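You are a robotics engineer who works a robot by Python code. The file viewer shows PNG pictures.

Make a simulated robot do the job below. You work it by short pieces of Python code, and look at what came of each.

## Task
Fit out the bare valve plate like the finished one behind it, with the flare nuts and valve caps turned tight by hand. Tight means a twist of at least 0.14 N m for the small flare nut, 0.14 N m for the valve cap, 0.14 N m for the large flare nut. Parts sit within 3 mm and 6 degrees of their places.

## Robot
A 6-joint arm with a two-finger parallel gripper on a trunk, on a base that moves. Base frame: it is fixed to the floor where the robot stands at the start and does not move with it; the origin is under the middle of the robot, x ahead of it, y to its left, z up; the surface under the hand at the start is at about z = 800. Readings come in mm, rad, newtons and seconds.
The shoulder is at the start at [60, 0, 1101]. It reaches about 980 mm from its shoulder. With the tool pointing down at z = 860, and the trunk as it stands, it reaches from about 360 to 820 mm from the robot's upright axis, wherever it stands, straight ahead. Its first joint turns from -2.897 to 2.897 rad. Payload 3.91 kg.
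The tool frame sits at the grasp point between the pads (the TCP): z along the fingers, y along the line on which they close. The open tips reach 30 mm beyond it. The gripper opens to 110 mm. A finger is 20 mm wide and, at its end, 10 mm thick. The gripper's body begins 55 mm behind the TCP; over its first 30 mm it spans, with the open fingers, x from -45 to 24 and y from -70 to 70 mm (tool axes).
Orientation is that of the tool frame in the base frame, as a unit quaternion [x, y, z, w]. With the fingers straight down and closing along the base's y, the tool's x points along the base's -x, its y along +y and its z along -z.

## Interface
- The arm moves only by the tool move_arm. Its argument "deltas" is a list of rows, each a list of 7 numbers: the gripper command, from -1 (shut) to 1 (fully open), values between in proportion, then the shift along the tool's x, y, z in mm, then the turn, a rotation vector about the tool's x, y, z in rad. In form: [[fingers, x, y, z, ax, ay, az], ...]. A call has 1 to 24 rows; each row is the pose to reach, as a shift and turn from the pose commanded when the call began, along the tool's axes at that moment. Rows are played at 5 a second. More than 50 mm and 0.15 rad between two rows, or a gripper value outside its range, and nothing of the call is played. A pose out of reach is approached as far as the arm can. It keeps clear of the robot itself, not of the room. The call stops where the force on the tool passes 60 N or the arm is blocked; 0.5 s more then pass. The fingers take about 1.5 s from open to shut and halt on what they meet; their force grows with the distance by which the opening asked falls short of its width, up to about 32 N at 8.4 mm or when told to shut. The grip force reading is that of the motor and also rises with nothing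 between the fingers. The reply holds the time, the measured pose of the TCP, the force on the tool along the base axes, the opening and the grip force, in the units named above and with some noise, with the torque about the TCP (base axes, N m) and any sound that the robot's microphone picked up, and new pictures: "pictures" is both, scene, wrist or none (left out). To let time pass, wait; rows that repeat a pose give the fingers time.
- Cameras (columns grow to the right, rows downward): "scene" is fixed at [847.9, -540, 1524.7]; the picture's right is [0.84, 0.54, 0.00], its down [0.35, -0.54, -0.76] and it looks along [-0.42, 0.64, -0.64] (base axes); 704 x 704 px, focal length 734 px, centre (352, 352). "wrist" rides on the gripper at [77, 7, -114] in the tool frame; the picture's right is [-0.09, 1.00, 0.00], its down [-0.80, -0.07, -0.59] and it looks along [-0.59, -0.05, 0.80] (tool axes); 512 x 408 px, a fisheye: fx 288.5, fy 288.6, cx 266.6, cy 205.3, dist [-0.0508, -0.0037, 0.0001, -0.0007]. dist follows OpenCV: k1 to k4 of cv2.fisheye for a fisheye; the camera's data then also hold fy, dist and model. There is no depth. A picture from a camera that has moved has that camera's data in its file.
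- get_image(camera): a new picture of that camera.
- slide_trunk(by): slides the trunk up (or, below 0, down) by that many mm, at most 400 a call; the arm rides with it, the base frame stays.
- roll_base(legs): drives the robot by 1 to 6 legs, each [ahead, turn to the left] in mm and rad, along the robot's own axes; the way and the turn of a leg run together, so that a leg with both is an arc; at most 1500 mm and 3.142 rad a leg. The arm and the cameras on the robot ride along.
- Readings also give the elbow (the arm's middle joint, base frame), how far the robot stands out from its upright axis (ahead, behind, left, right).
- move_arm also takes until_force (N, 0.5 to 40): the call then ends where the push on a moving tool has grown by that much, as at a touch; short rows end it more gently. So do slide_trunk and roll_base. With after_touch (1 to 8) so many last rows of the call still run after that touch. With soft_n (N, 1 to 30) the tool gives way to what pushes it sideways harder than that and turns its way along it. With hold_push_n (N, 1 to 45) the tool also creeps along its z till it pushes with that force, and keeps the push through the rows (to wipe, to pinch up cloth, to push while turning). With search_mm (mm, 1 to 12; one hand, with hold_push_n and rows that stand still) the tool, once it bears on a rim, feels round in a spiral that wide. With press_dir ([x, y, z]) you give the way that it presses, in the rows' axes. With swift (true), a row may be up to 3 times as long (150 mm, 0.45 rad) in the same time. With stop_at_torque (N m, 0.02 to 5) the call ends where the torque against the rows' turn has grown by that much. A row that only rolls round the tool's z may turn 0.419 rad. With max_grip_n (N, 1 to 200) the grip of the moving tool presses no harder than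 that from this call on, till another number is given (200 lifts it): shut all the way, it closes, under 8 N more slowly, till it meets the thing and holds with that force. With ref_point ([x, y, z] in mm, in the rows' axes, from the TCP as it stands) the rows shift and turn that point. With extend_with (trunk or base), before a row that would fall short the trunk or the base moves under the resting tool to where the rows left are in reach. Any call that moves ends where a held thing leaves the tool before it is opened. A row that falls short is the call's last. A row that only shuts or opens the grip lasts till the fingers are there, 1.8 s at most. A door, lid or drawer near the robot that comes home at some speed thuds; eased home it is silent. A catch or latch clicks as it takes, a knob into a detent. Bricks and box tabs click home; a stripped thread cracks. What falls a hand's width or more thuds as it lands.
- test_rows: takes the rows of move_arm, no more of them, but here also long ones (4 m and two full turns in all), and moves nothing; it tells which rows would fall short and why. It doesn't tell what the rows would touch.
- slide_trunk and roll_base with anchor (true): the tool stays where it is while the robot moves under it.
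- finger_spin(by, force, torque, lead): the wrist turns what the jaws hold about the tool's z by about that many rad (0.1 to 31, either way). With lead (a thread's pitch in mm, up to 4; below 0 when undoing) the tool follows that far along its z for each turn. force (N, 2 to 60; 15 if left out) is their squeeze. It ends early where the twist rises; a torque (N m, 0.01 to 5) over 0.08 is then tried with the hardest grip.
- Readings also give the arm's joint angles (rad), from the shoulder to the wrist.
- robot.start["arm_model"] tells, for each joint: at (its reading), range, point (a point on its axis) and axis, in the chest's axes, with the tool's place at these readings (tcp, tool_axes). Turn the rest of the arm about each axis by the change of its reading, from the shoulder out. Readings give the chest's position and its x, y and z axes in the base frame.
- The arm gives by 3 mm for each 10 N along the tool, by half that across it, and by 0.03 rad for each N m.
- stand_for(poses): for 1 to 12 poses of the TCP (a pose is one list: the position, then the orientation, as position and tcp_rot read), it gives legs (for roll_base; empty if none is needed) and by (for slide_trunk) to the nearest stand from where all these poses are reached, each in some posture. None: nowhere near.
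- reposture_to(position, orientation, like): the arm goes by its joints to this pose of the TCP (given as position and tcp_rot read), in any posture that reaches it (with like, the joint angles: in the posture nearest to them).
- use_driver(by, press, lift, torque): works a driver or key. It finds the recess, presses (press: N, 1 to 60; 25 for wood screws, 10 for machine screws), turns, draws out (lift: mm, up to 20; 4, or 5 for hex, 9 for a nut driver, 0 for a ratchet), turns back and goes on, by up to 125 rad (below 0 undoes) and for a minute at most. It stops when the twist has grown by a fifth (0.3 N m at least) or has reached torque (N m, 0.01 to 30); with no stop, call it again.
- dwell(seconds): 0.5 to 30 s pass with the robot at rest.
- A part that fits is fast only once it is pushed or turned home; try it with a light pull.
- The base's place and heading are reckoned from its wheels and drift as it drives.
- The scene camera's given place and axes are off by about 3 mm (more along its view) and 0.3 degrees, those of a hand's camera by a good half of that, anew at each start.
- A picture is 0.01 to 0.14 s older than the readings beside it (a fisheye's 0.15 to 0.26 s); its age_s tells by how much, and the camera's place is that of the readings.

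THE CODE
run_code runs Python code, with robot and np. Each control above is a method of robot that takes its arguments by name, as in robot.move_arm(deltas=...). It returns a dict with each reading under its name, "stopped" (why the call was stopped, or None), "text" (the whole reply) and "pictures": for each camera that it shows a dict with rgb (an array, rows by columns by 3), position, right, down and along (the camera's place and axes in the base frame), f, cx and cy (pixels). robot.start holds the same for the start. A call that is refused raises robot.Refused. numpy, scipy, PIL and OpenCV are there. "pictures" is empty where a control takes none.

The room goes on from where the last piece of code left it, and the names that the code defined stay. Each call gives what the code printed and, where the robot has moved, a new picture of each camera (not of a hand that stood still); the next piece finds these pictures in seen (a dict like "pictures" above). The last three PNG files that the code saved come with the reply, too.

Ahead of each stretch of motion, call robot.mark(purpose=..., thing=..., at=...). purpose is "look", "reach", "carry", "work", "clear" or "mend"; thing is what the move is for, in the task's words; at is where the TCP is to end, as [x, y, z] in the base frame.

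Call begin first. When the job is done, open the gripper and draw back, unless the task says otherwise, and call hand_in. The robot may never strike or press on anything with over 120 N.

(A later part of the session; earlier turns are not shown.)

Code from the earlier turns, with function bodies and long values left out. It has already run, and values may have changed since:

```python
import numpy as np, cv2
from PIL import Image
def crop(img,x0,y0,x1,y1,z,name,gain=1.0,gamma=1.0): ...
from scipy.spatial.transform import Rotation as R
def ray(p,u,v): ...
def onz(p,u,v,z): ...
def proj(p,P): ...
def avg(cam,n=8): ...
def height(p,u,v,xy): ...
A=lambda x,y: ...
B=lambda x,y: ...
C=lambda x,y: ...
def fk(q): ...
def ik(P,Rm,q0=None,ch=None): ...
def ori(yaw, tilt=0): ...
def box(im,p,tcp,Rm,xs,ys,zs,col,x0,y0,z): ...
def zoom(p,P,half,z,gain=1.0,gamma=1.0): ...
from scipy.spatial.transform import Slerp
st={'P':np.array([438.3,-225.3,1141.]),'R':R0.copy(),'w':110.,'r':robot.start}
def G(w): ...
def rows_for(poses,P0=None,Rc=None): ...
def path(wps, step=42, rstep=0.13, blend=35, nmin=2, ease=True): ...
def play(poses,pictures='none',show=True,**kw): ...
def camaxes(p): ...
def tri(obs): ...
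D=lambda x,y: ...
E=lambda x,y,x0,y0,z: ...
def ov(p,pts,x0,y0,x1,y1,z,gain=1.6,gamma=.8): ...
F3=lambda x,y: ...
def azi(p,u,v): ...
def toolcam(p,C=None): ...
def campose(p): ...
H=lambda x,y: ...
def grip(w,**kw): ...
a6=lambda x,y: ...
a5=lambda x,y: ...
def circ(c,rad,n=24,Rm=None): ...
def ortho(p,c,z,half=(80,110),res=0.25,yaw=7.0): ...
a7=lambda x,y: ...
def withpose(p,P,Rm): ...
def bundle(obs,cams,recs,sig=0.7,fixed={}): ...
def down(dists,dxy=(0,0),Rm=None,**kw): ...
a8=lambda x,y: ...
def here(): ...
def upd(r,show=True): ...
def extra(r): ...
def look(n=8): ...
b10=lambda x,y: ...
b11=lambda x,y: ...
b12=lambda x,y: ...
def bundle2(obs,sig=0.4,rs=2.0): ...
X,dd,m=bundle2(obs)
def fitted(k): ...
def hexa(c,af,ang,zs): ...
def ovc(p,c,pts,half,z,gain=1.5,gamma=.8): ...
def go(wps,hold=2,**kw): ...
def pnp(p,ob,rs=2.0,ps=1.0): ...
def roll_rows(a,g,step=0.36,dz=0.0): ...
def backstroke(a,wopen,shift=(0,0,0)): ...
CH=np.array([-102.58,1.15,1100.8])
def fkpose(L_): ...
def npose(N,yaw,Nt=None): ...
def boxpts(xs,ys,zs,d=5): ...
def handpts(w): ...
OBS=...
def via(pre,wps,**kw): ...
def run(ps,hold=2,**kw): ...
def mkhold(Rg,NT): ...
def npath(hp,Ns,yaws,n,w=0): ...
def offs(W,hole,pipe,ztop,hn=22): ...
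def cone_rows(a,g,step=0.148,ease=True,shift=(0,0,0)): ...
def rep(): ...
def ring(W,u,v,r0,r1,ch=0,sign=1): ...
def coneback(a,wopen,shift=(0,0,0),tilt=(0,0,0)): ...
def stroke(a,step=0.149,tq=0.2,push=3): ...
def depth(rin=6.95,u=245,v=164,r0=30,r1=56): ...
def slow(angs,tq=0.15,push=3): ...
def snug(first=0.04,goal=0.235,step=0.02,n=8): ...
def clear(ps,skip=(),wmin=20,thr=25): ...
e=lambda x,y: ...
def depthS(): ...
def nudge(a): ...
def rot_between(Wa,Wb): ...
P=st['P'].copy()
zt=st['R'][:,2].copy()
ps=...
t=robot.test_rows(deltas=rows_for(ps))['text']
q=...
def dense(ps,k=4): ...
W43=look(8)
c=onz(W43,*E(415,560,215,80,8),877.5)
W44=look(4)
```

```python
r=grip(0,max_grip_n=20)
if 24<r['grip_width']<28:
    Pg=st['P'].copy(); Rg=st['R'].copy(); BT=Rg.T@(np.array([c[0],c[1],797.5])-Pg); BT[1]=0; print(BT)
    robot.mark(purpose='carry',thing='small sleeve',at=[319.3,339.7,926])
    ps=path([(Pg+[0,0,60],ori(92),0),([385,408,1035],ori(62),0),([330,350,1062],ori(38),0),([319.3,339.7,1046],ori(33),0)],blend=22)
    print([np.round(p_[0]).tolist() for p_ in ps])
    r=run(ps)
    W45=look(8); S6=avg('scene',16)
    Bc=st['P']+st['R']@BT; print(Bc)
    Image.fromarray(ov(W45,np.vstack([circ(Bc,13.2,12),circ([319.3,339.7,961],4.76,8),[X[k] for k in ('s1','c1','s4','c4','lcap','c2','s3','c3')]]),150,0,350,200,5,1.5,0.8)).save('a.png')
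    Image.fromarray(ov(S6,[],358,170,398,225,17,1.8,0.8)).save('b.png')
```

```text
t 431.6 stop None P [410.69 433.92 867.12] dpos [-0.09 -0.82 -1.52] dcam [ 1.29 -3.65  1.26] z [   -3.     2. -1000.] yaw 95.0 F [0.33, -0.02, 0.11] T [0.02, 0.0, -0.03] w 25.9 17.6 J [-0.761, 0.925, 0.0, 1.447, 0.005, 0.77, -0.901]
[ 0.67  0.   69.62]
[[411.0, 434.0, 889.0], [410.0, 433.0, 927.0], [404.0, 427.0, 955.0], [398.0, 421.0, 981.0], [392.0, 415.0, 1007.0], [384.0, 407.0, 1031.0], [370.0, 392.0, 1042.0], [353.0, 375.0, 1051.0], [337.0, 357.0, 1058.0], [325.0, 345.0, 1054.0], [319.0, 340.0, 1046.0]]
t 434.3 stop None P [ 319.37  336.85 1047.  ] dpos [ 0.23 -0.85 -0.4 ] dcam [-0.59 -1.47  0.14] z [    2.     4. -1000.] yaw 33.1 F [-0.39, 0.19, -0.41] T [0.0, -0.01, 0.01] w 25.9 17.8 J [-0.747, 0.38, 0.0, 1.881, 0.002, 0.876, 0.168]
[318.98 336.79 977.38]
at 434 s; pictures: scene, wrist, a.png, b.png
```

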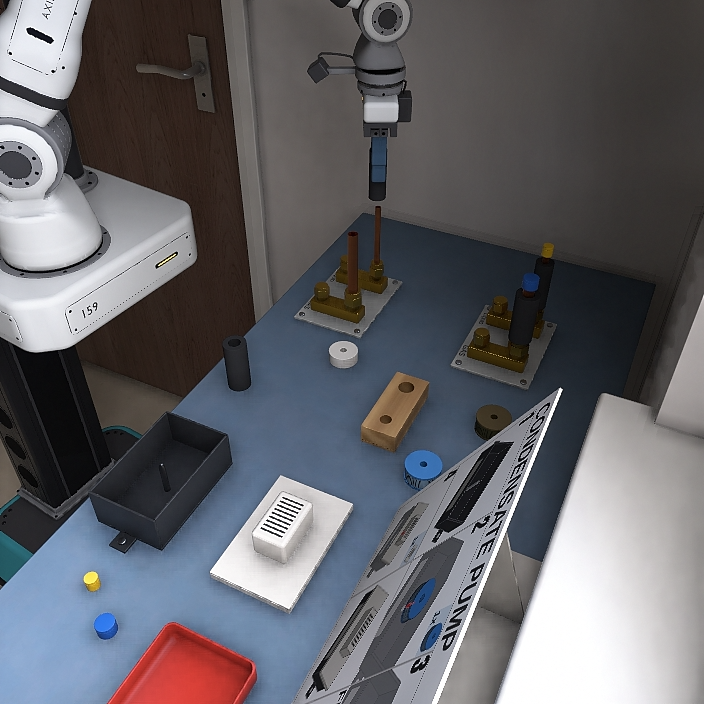

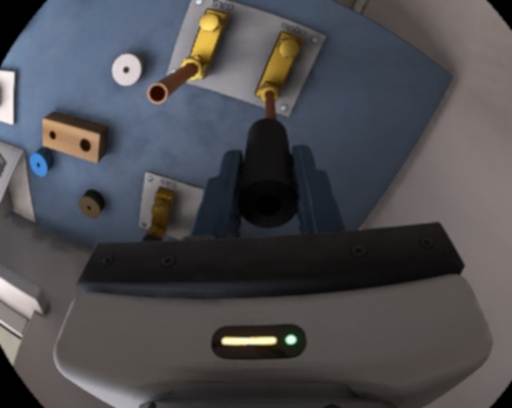

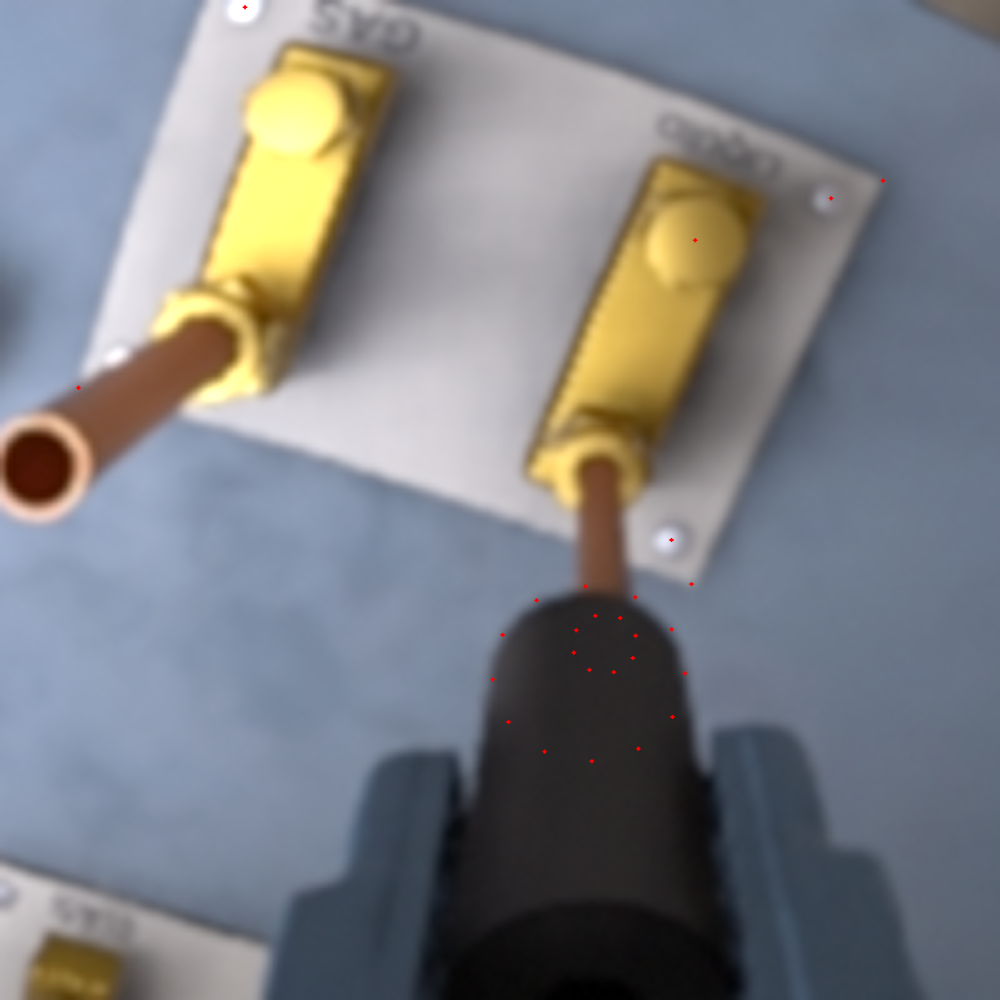

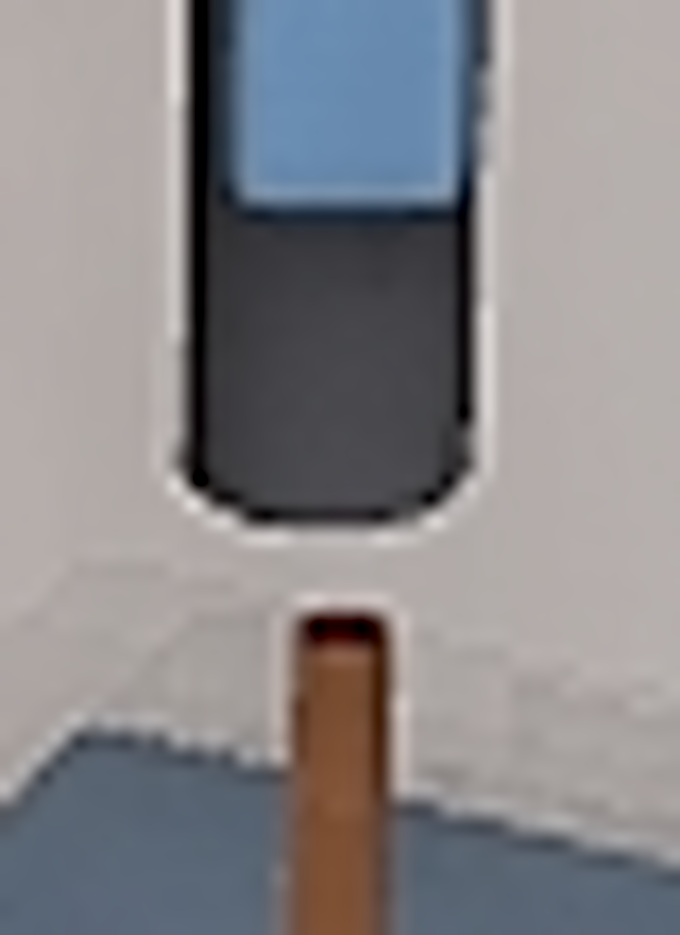

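```python
P=st['P'].copy(); Rm=ori(33)
r=run([(P+[-0.05,1.7,-3],Rm,0),(P+[-0.1,2.9,-8],Rm,0),(P+[-0.1,2.9,-12],Rm,0)])
W45=look(8); S6=avg('scene',16); print(st['P']+st['R']@BT)
Image.fromarray(np.hstack([ov(S6,[],361,185,393,230,20,1.8,0.8)[:896],ov(W45,[],248,85,288,141,16,1.5,0.8)])).save('b.png')
```

```text
t 435.4 stop None P [ 319.88  340.69 1034.03] dpos [-0.98 -0.59  0.47] dcam [ 0.54 -1.56  0.33] z [    2.     4. -1000.] yaw 33.2 F [-0.03, -0.49, -0.05] T [0.0, 0.02, 0.01] w 25.9 18.0 J [-0.752, 0.405, 0.0, 1.883, 0.002, 0.85, 0.171]
[319.43 340.58 964.41]
at 435 s; pictures: scene, wrist, b.png
```

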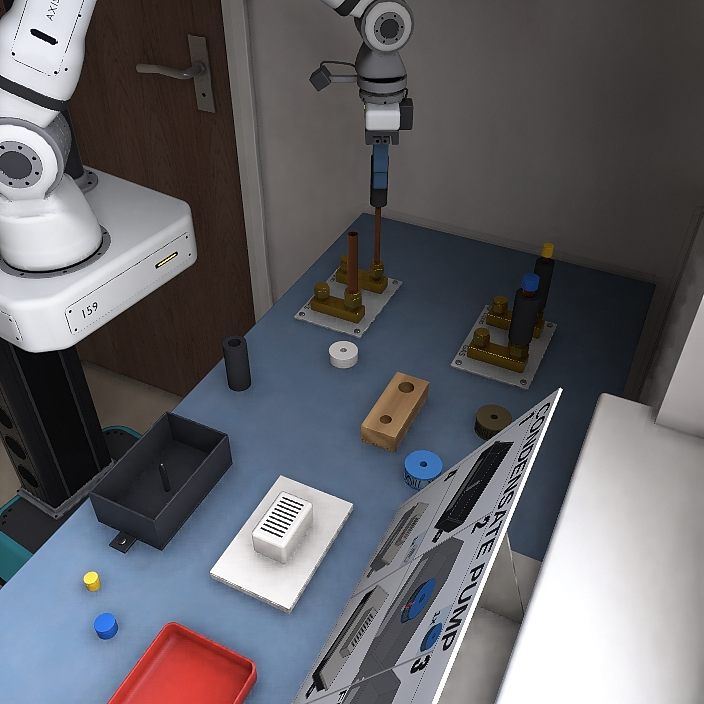

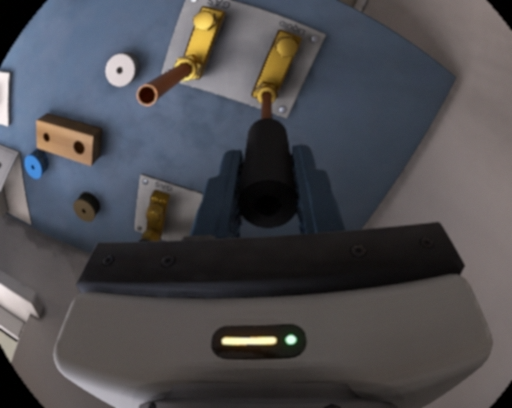

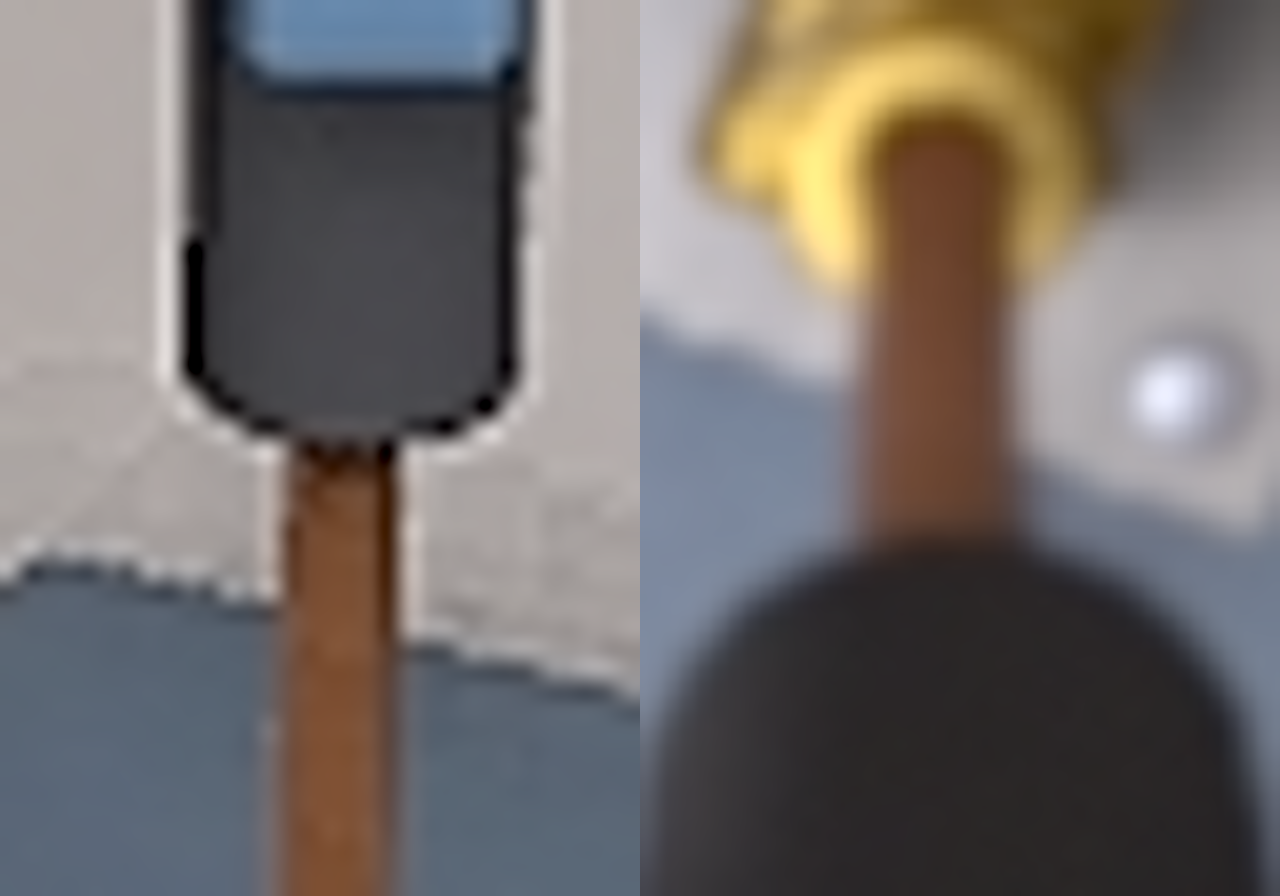

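```python
robot.mark(purpose='carry',thing='small sleeve',at=[319.5,339.7,926])
r=down([0.8,3,6,10,14],(-0.3,-0.9),until_force=2.5); extra(r)
from PIL import Image
pw=look(6); psn=avg('scene',6)
b=st['P']+st['R']@BT
a=ovc(pw,b,[],70,5); c=ovc(psn,b,[],50,7)
Image.fromarray(np.hstack([a,c])).save('a.png')
```

```text
t 436.9 stop None P [ 317.65  339.94 1020.21] dpos [-0.35 -0.74 -0.41] dcam [ 1.04 -1.58  1.37] z [    0.     2. -1000.] yaw 33.2 F [0.1, -0.4, 0.3] T [0.01, -0.02, 0.0] w 25.9 17.4 J [-0.754, 0.422, 0.0, 1.901, 0.002, 0.817, 0.173]

crop 197 65 5
crop 324 161 7
at 437 s; pictures: scene, wrist, a.png
```

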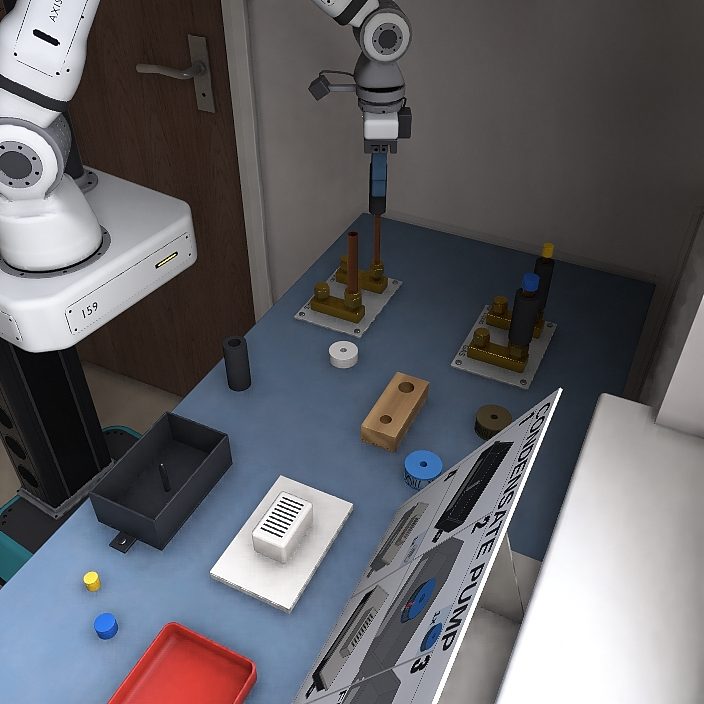

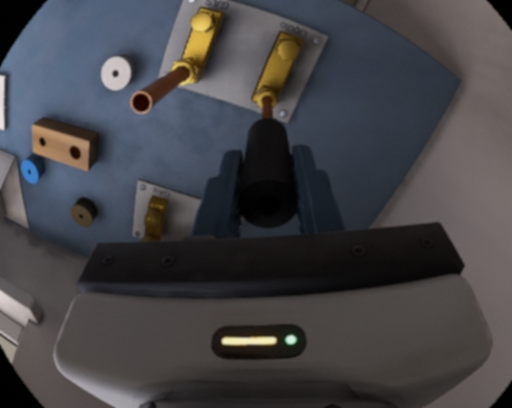

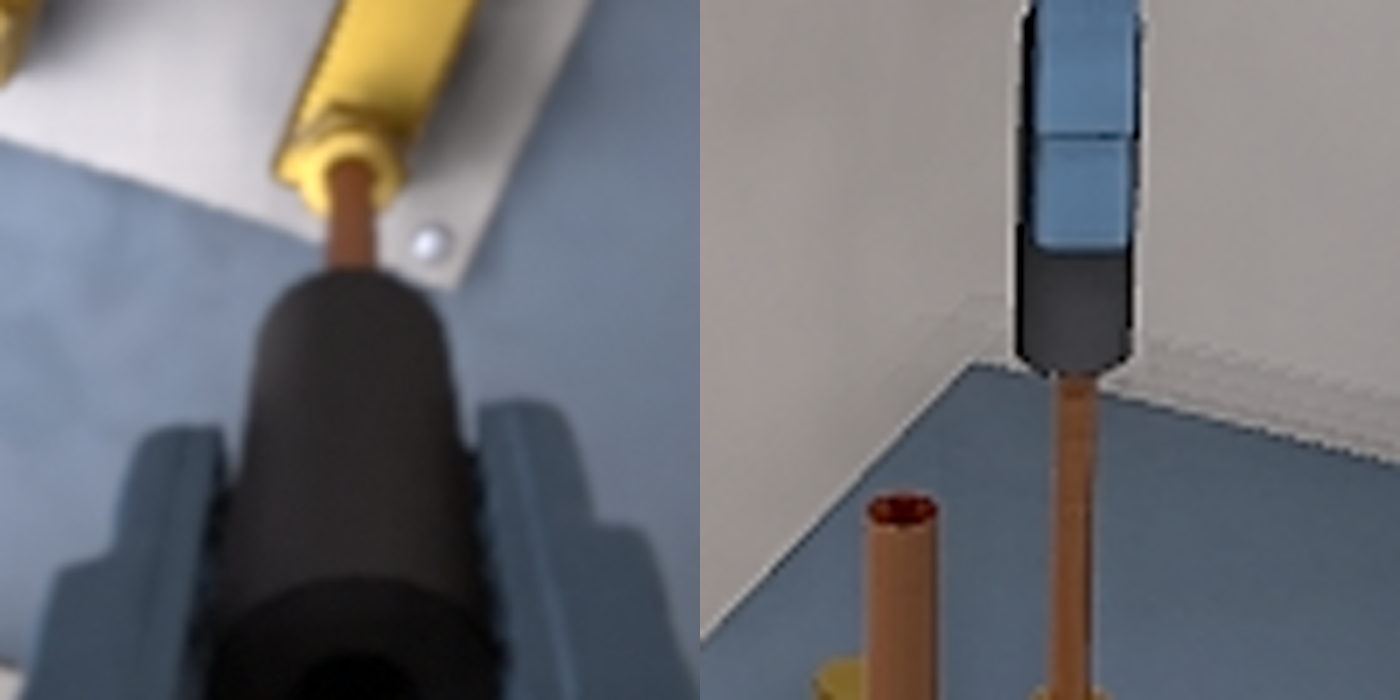

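```python
r=down([10,30,50,70,85,90,93,96,99],(1.0,-0.2),until_force=3.0); extra(r)
pw=look(6); psn=avg('scene',6)
b=st['P']+st['R']@BT; print(b)
a=ovc(pw,b,[],70,5); c=ovc(psn,b,[],50,7)
Image.fromarray(np.hstack([a,c])).save('a.png')
```

```text
t 441.6 stop stopped in row 9: the force on the tool changed by as much as was asked; the commanded pose now lies on the row's line, as far along as the tool got P [320.29 339.6  925.65] dpos [ 0.81 -1.6  -0.65] dcam [-0.05 -1.99  1.94] z [    2.     3. -1000.] yaw 33.3 F [0.1, -0.3, 1.7] T [0.0, 0.0, -0.01] w 25.9 17.5 J [-0.75, 0.588, 0.0, 1.946, 0.002, 0.604, 0.168]
stopped in row 9: the force on the tool changed by as much as was asked; the commanded pose now lies on the row's line, as far along as the tool got
[319.86 339.46 856.03]
crop 197 65 5
crop 324 212 7
at 442 s; pictures: scene, wrist, a.png
```

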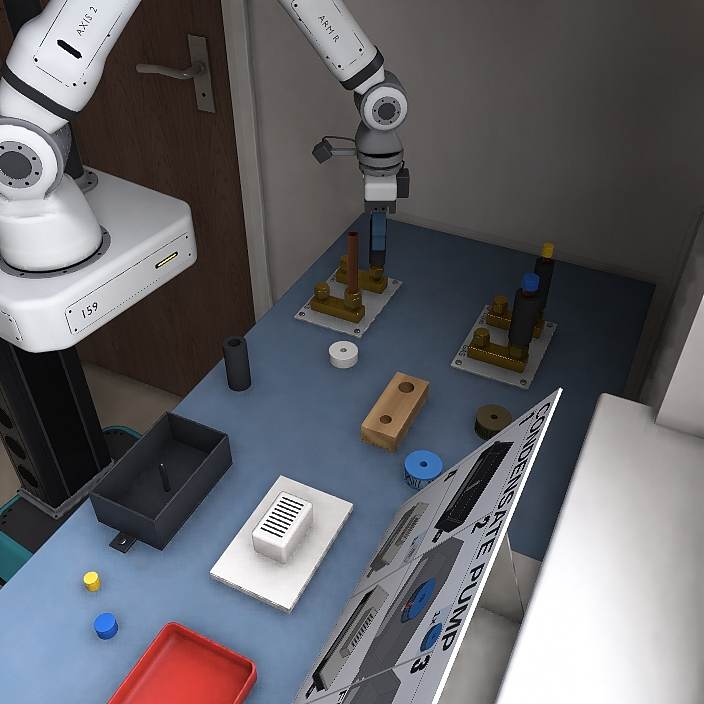

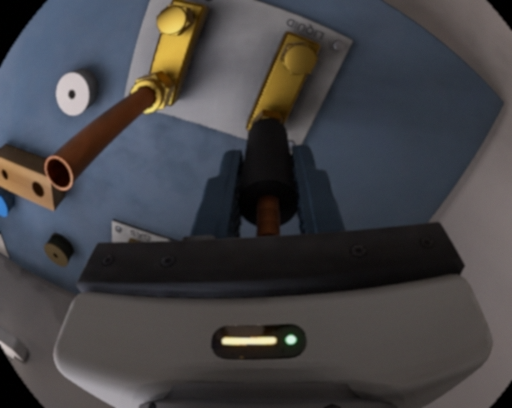

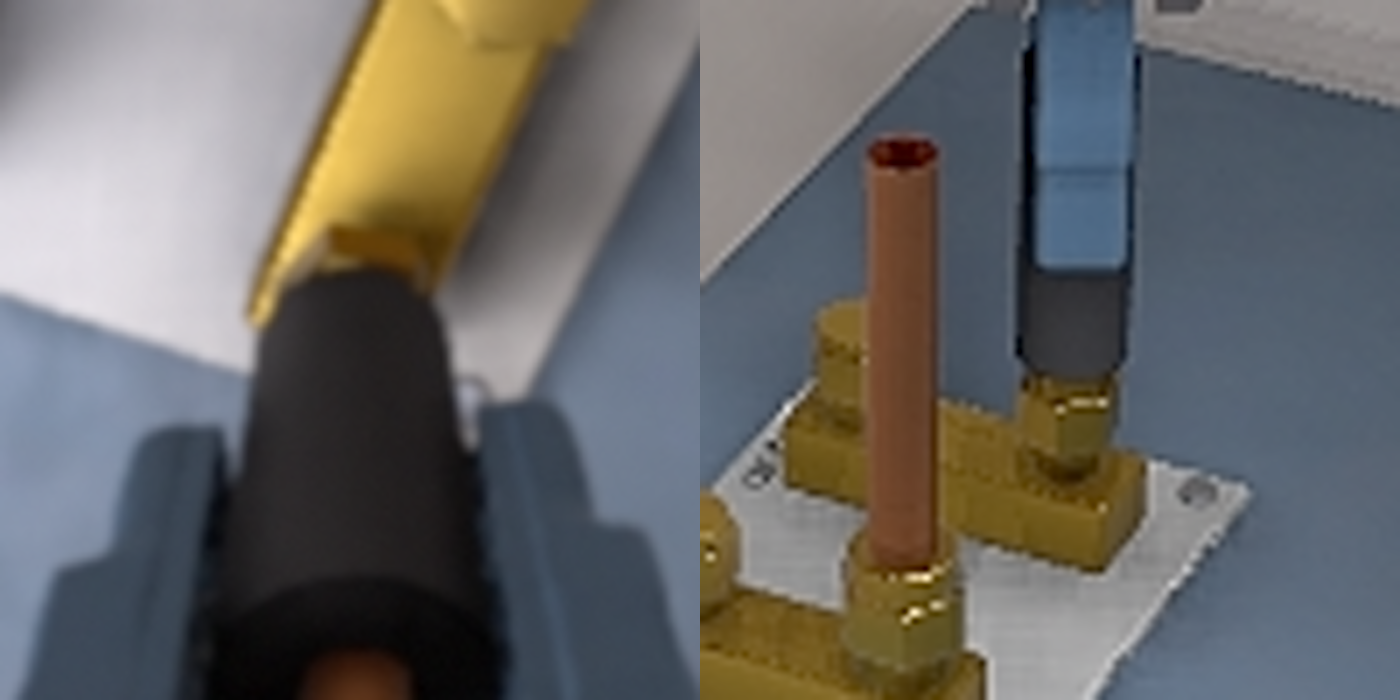

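```python
psn=avg('scene',10)
print(onz(psn,235,342,877.5), onz(psn,238.5,382.5,798))
c=np.array([280,30,877.5])
a=ovc(psn,c+[0,0,-40],np.vstack([circ(c,17),circ([c[0],c[1],798],17)]),45,9,gain=2.2)
a2=ovc(psn,c+[0,0,-40],[],45,9,gain=2.2)
Image.fromarray(np.hstack([a,a2])).save('a.png')
OBS['sleeveS']=(319.5,339.6,14,936)
P=st['P'].copy()
pre=[(P,st['R'],46)]
wps=[(P+[0,0,95],st['R'],52),([300,215,1025],ori(30),58),([277,28,1000],ori(28),62),([276,28,935],ori(28),62)]
ps=via(pre,wps); print(len(ps)); clear(dense(ps) if False else ps)
print(robot.test_rows(deltas=rows_for(ps))['text'])
```

```text
[280.84  33.98 877.5 ] [276.08  34.97 798.  ]
crop 191 320 9
crop 191 320 9
14
{('sleeveS', 'finger'): (8.6, 0), ('pipeS', 'finger'): (17.7, 0), ('pipeS', 'body'): (19.6, 0)}
every row is in reach
at 442 s; pictures: scene, wrist, a.png
```

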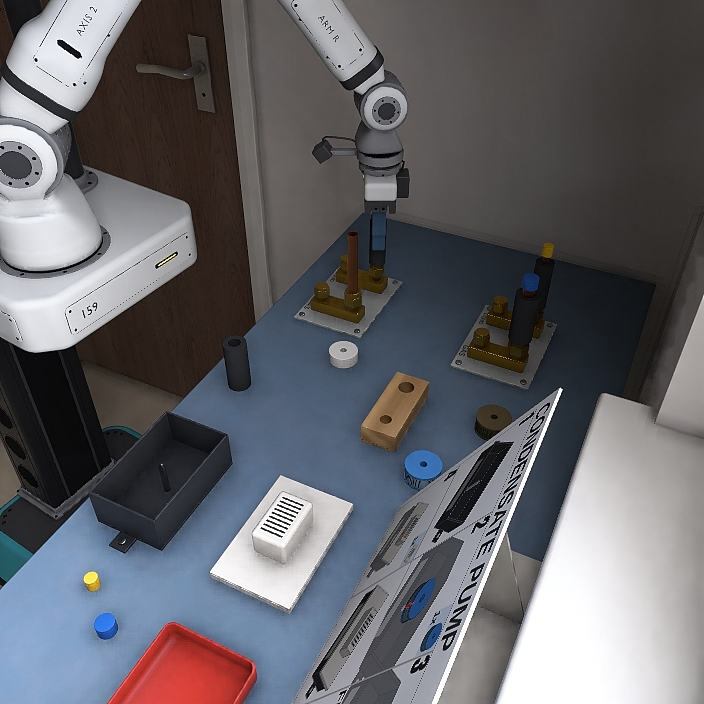

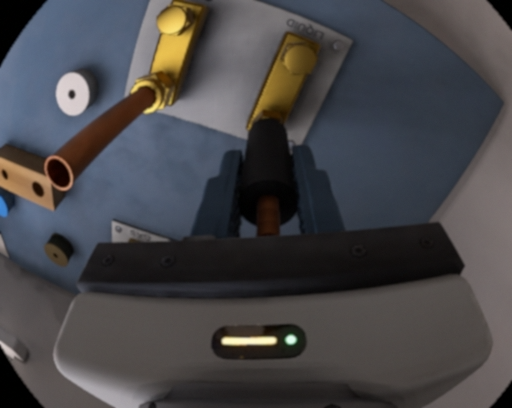

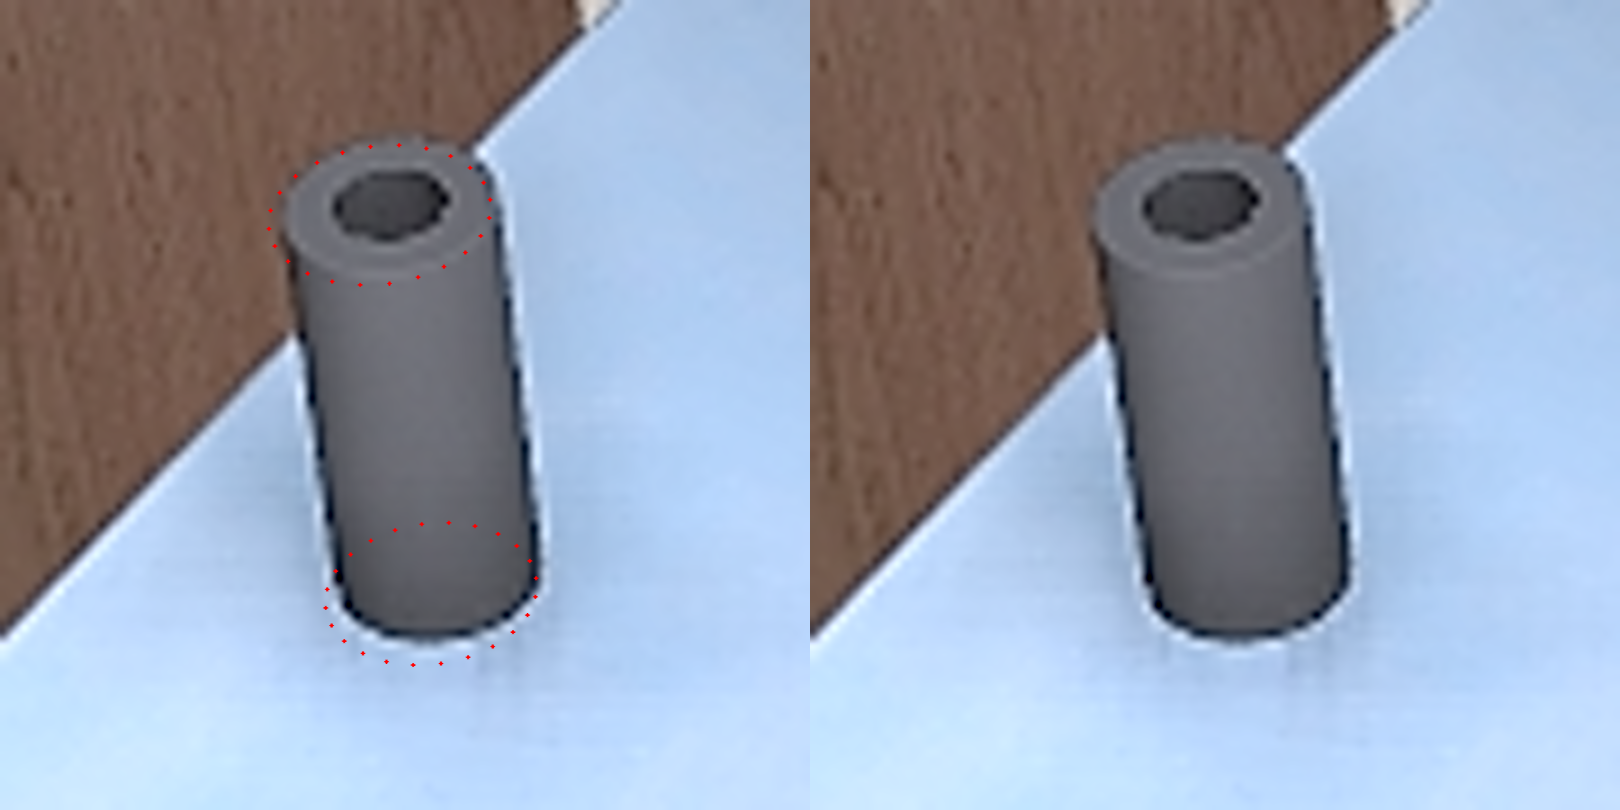

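```python
robot.mark(purpose='clear',thing='small sleeve',at=[320,340,1020])
grip(46)
robot.mark(purpose='reach',thing='large sleeve',at=[276,30,868])
P=st['P'].copy()
ps=path([(P+[0,0,95],st['R'],50),([300,215,1025],ori(30),58),([277,30,1000],ori(28),64),([276,30,932],ori(28),64)])
clear(ps)
r=run(ps); extra(r)
pw=look(8); psn=avg('scene',8)
c=np.array([276,30,877.5])
a=ovc(pw,c,np.vstack([circ(c,17),circ(c,9)]),60,7,gain=3); 
b=ovc(psn,[322,300,900],[],70,6)
Image.fromarray(np.hstack([a,b])).save('a.png')
```

```text
t 442.4 stop None P [319.1  338.98 924.4 ] dpos [1.9  0.02 1.2 ] dcam [ 0.44 -2.54  2.  ] z [   -7.    -3. -1000.] yaw 33.2 F [0.32, -0.03, 0.38] T [-0.01, 0.0, 0.02] w 46.1 0.1 J [-0.75, 0.592, 0.0, 1.943, 0.005, 0.614, 0.166]
{('sleeveS', 'finger'): (9.2, 0), ('pipeS', 'finger'): (18.3, 0)}
t 445.7 stop None P [275.19  30.89 932.47] dpos [ 0.11 -1.49  1.43] dcam [ 0.1  -1.48  0.93] z [   12.     0. -1000.] yaw 27.9 F [0.42, 0.03, -0.51] T [0.03, 0.01, -0.01] w 63.8 0.0 J [-0.094, 0.3, 0.0, 2.491, -0.003, 0.339, -0.391]

crop 206 84 7
crop 293 181 6
at 446 s; pictures: scene, wrist, a.png
```

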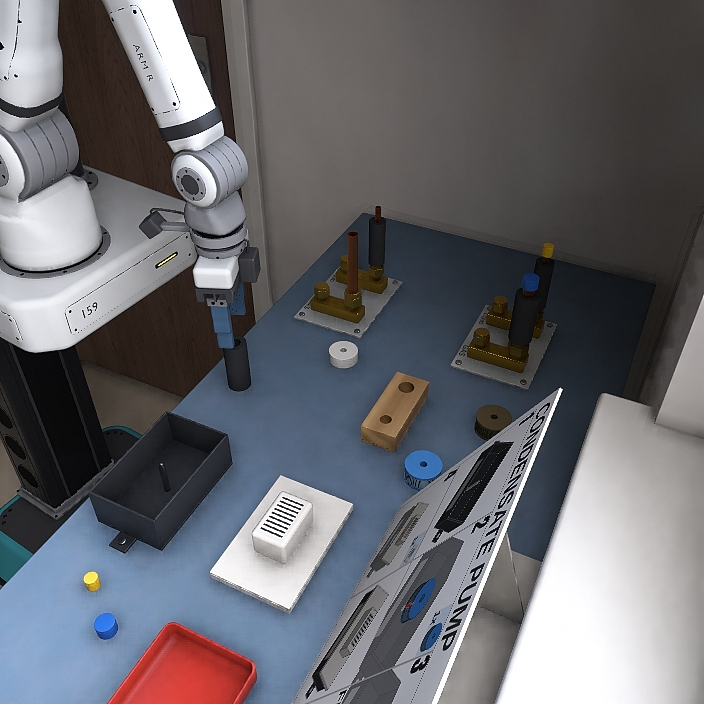

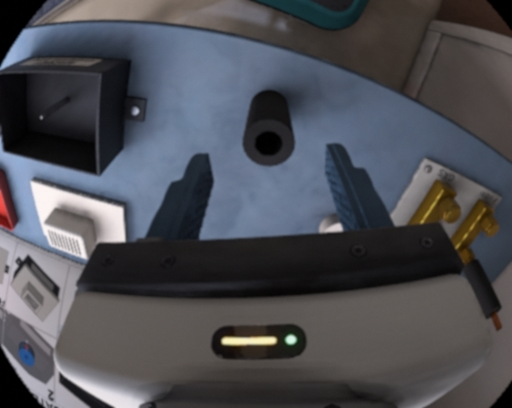

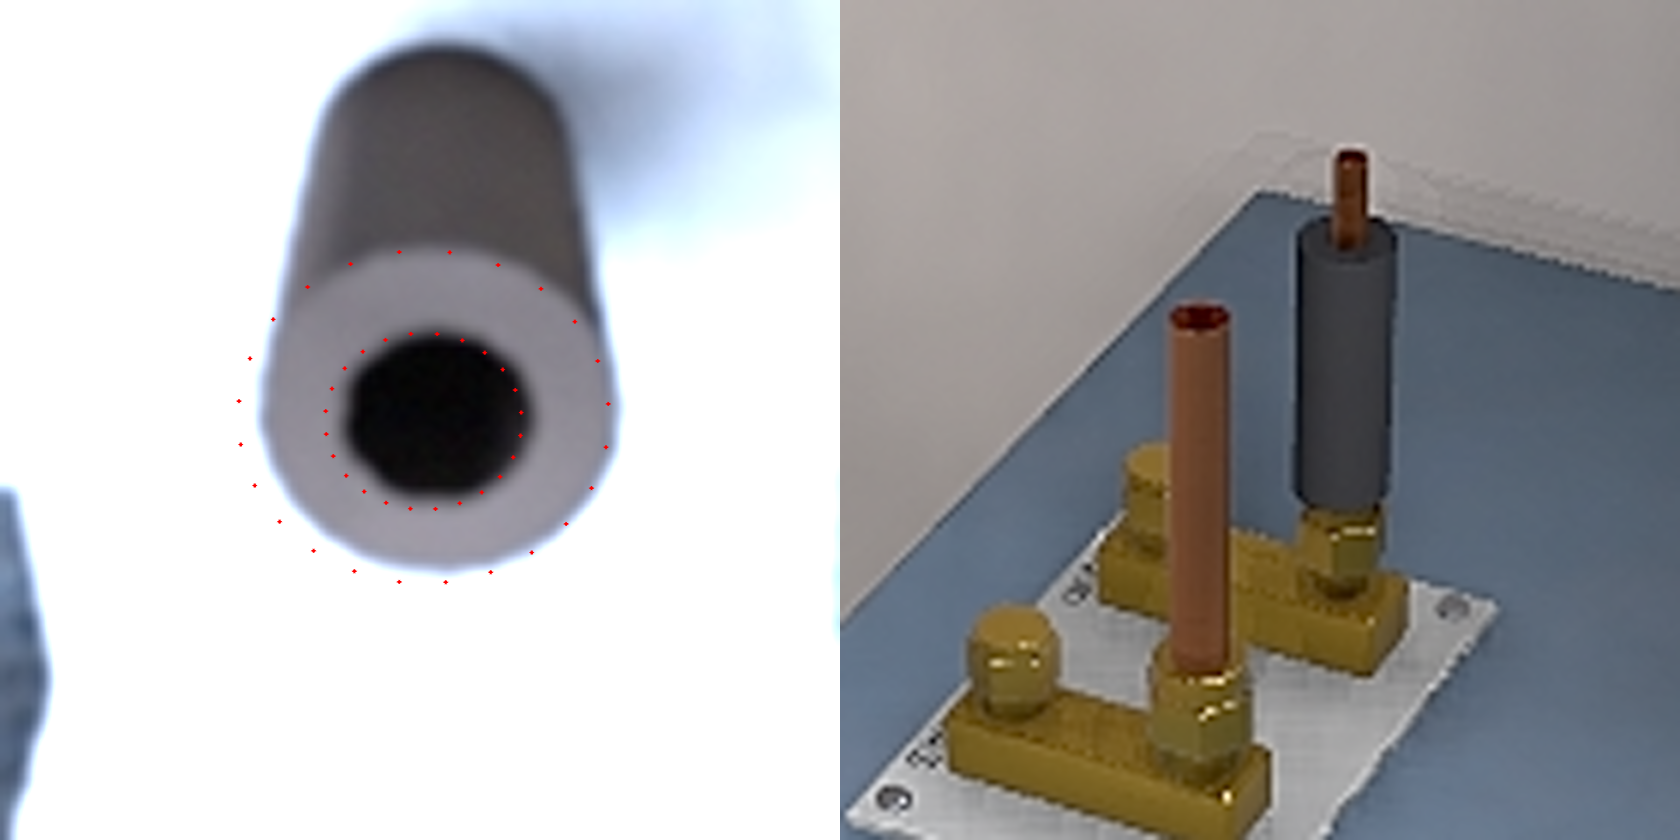

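```python
u,v=E(440,412,206,84,7); print(u,v)
for z in (875,876,877.5,879): print(z,onz(pw,u,v,z))
cs=onz(pw,u,v,877.5)
a=ovc(pw,cs,np.vstack([circ(cs,16.5),circ(cs,8.8),circ([cs[0],cs[1],798],16.5)]),45,10,gain=2.5)
Image.fromarray(a).save('a.png')
```

```text
268.42857142857144 142.42857142857144
875 [275.46  31.47 875.  ]
876 [275.04  31.29 876.  ]
877.5 [274.41  31.02 877.5 ]
879 [273.78  30.75 879.  ]
crop 223 97 10
at 446 s; pictures: a.png
```

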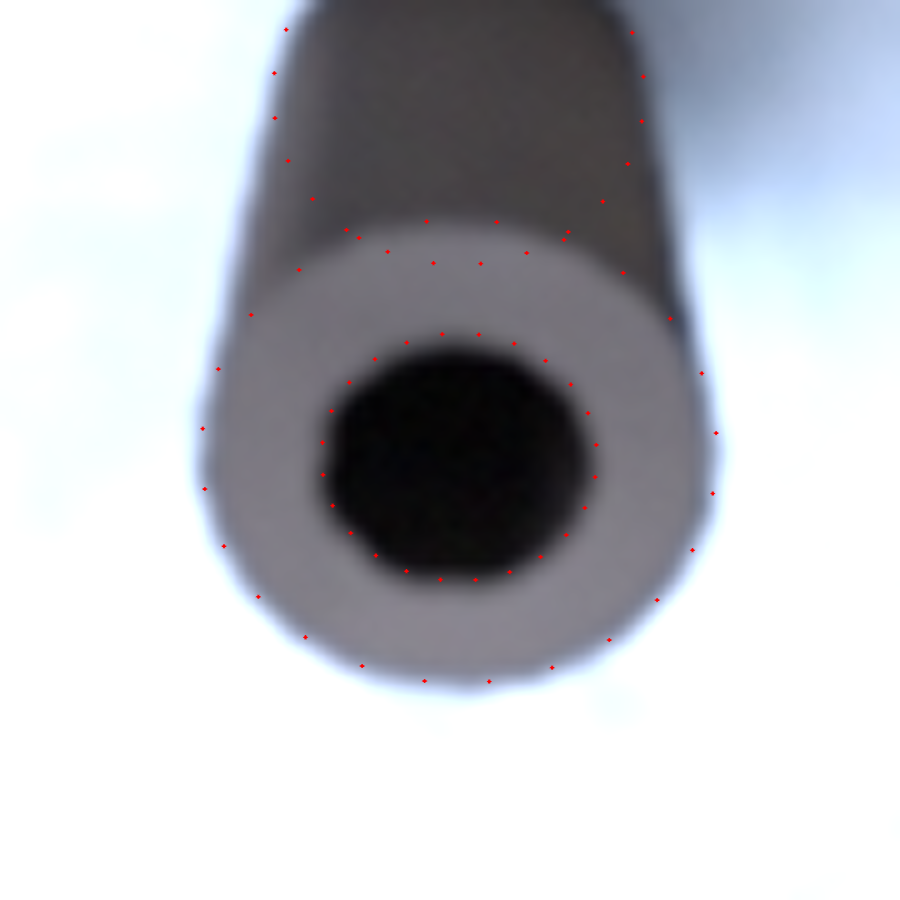

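```python
robot.mark(purpose='reach',thing='large sleeve',at=[274.6,31.1,868])
ps=path([([274.6,31.1,905],ori(28),56),([274.6,31.1,868],ori(28),48)],step=30)
r=run(ps); extra(r)
pw=look(8); psn=avg('scene',8)
cs=np.array([274.6,31.1,877.5])
ax=np.array([st['P']+st['R']@[0,0,z] for z in (-9.5,30,70)])
a=ovc(pw,cs+[0,0,-25],np.vstack([circ(cs,16.7),circ(cs,8.8),circ([cs[0],cs[1],798],16.7),ax]),85,5,gain=2.5)
b=ovc(psn,cs+[0,0,-25],[],50,8,gain=2)
b=cv2.resize(b,(850,850))
Image.fromarray(np.hstack([a,b])).save('a.png')
```

```text
t 447.0 stop None P [274.73  31.28 869.02] dpos [ 1.07 -1.28  0.68] dcam [-0.19 -0.8   0.94] z [   -5.     1. -1000.] yaw 28.0 F [-0.25, 0.17, -0.45] T [-0.02, 0.02, 0.0] w 47.8 0.0 J [-0.094, 0.501, 0.0, 2.485, 0.007, 0.161, -0.401]

crop 182 89 5
crop 182 305 8
at 447 s; pictures: scene, wrist, a.png
```

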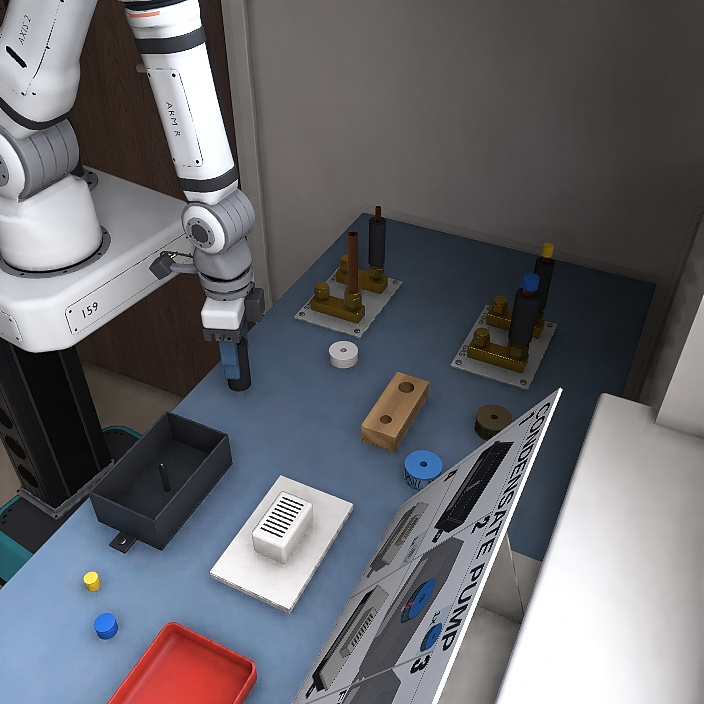

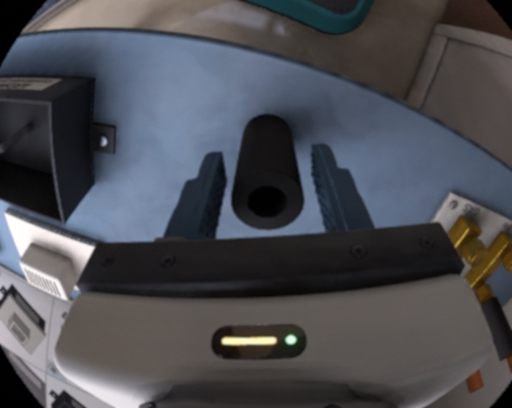

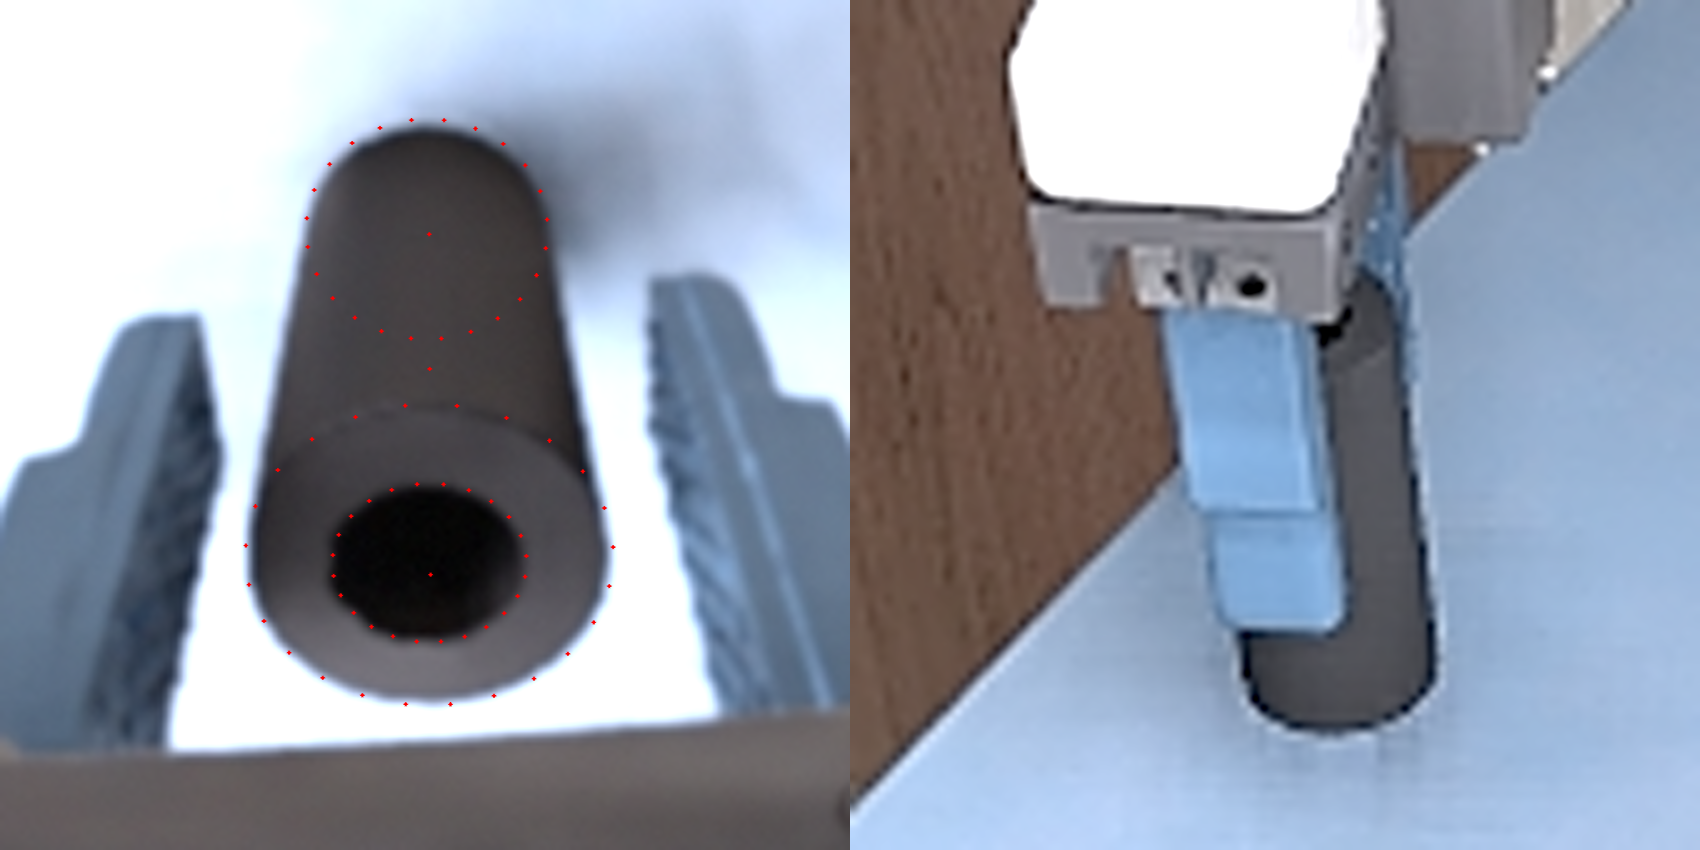

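```python
r=grip(0,max_grip_n=20); extra(r)
pw=look(8)
BT=st['R'].T@(np.array([274.6,31.1,798])-st['P']); print(BT)
a=ovc(pw,cs+[0,0,-25],np.vstack([circ(cs,16.7),circ(cs,8.8),circ([cs[0],cs[1],798],16.7)]),85,6,gain=2.5)
Image.fromarray(a).save('a.png')
```

```text
t 448.2 stop None P [274.57  31.34 869.67] dpos [ 0.73 -0.94  0.63] dcam [ 0.71 -0.85  1.25] z [   -6.     1. -1000.] yaw 27.8 F [-0.06, -0.11, 0.45] T [0.01, -0.01, 0.0] w 32.6 19.0 J [-0.094, 0.499, 0.0, 2.485, 0.009, 0.164, -0.401]

[-0.29 -0.49 71.66]
crop 182 89 6
at 448 s; pictures: scene, wrist, a.png
```

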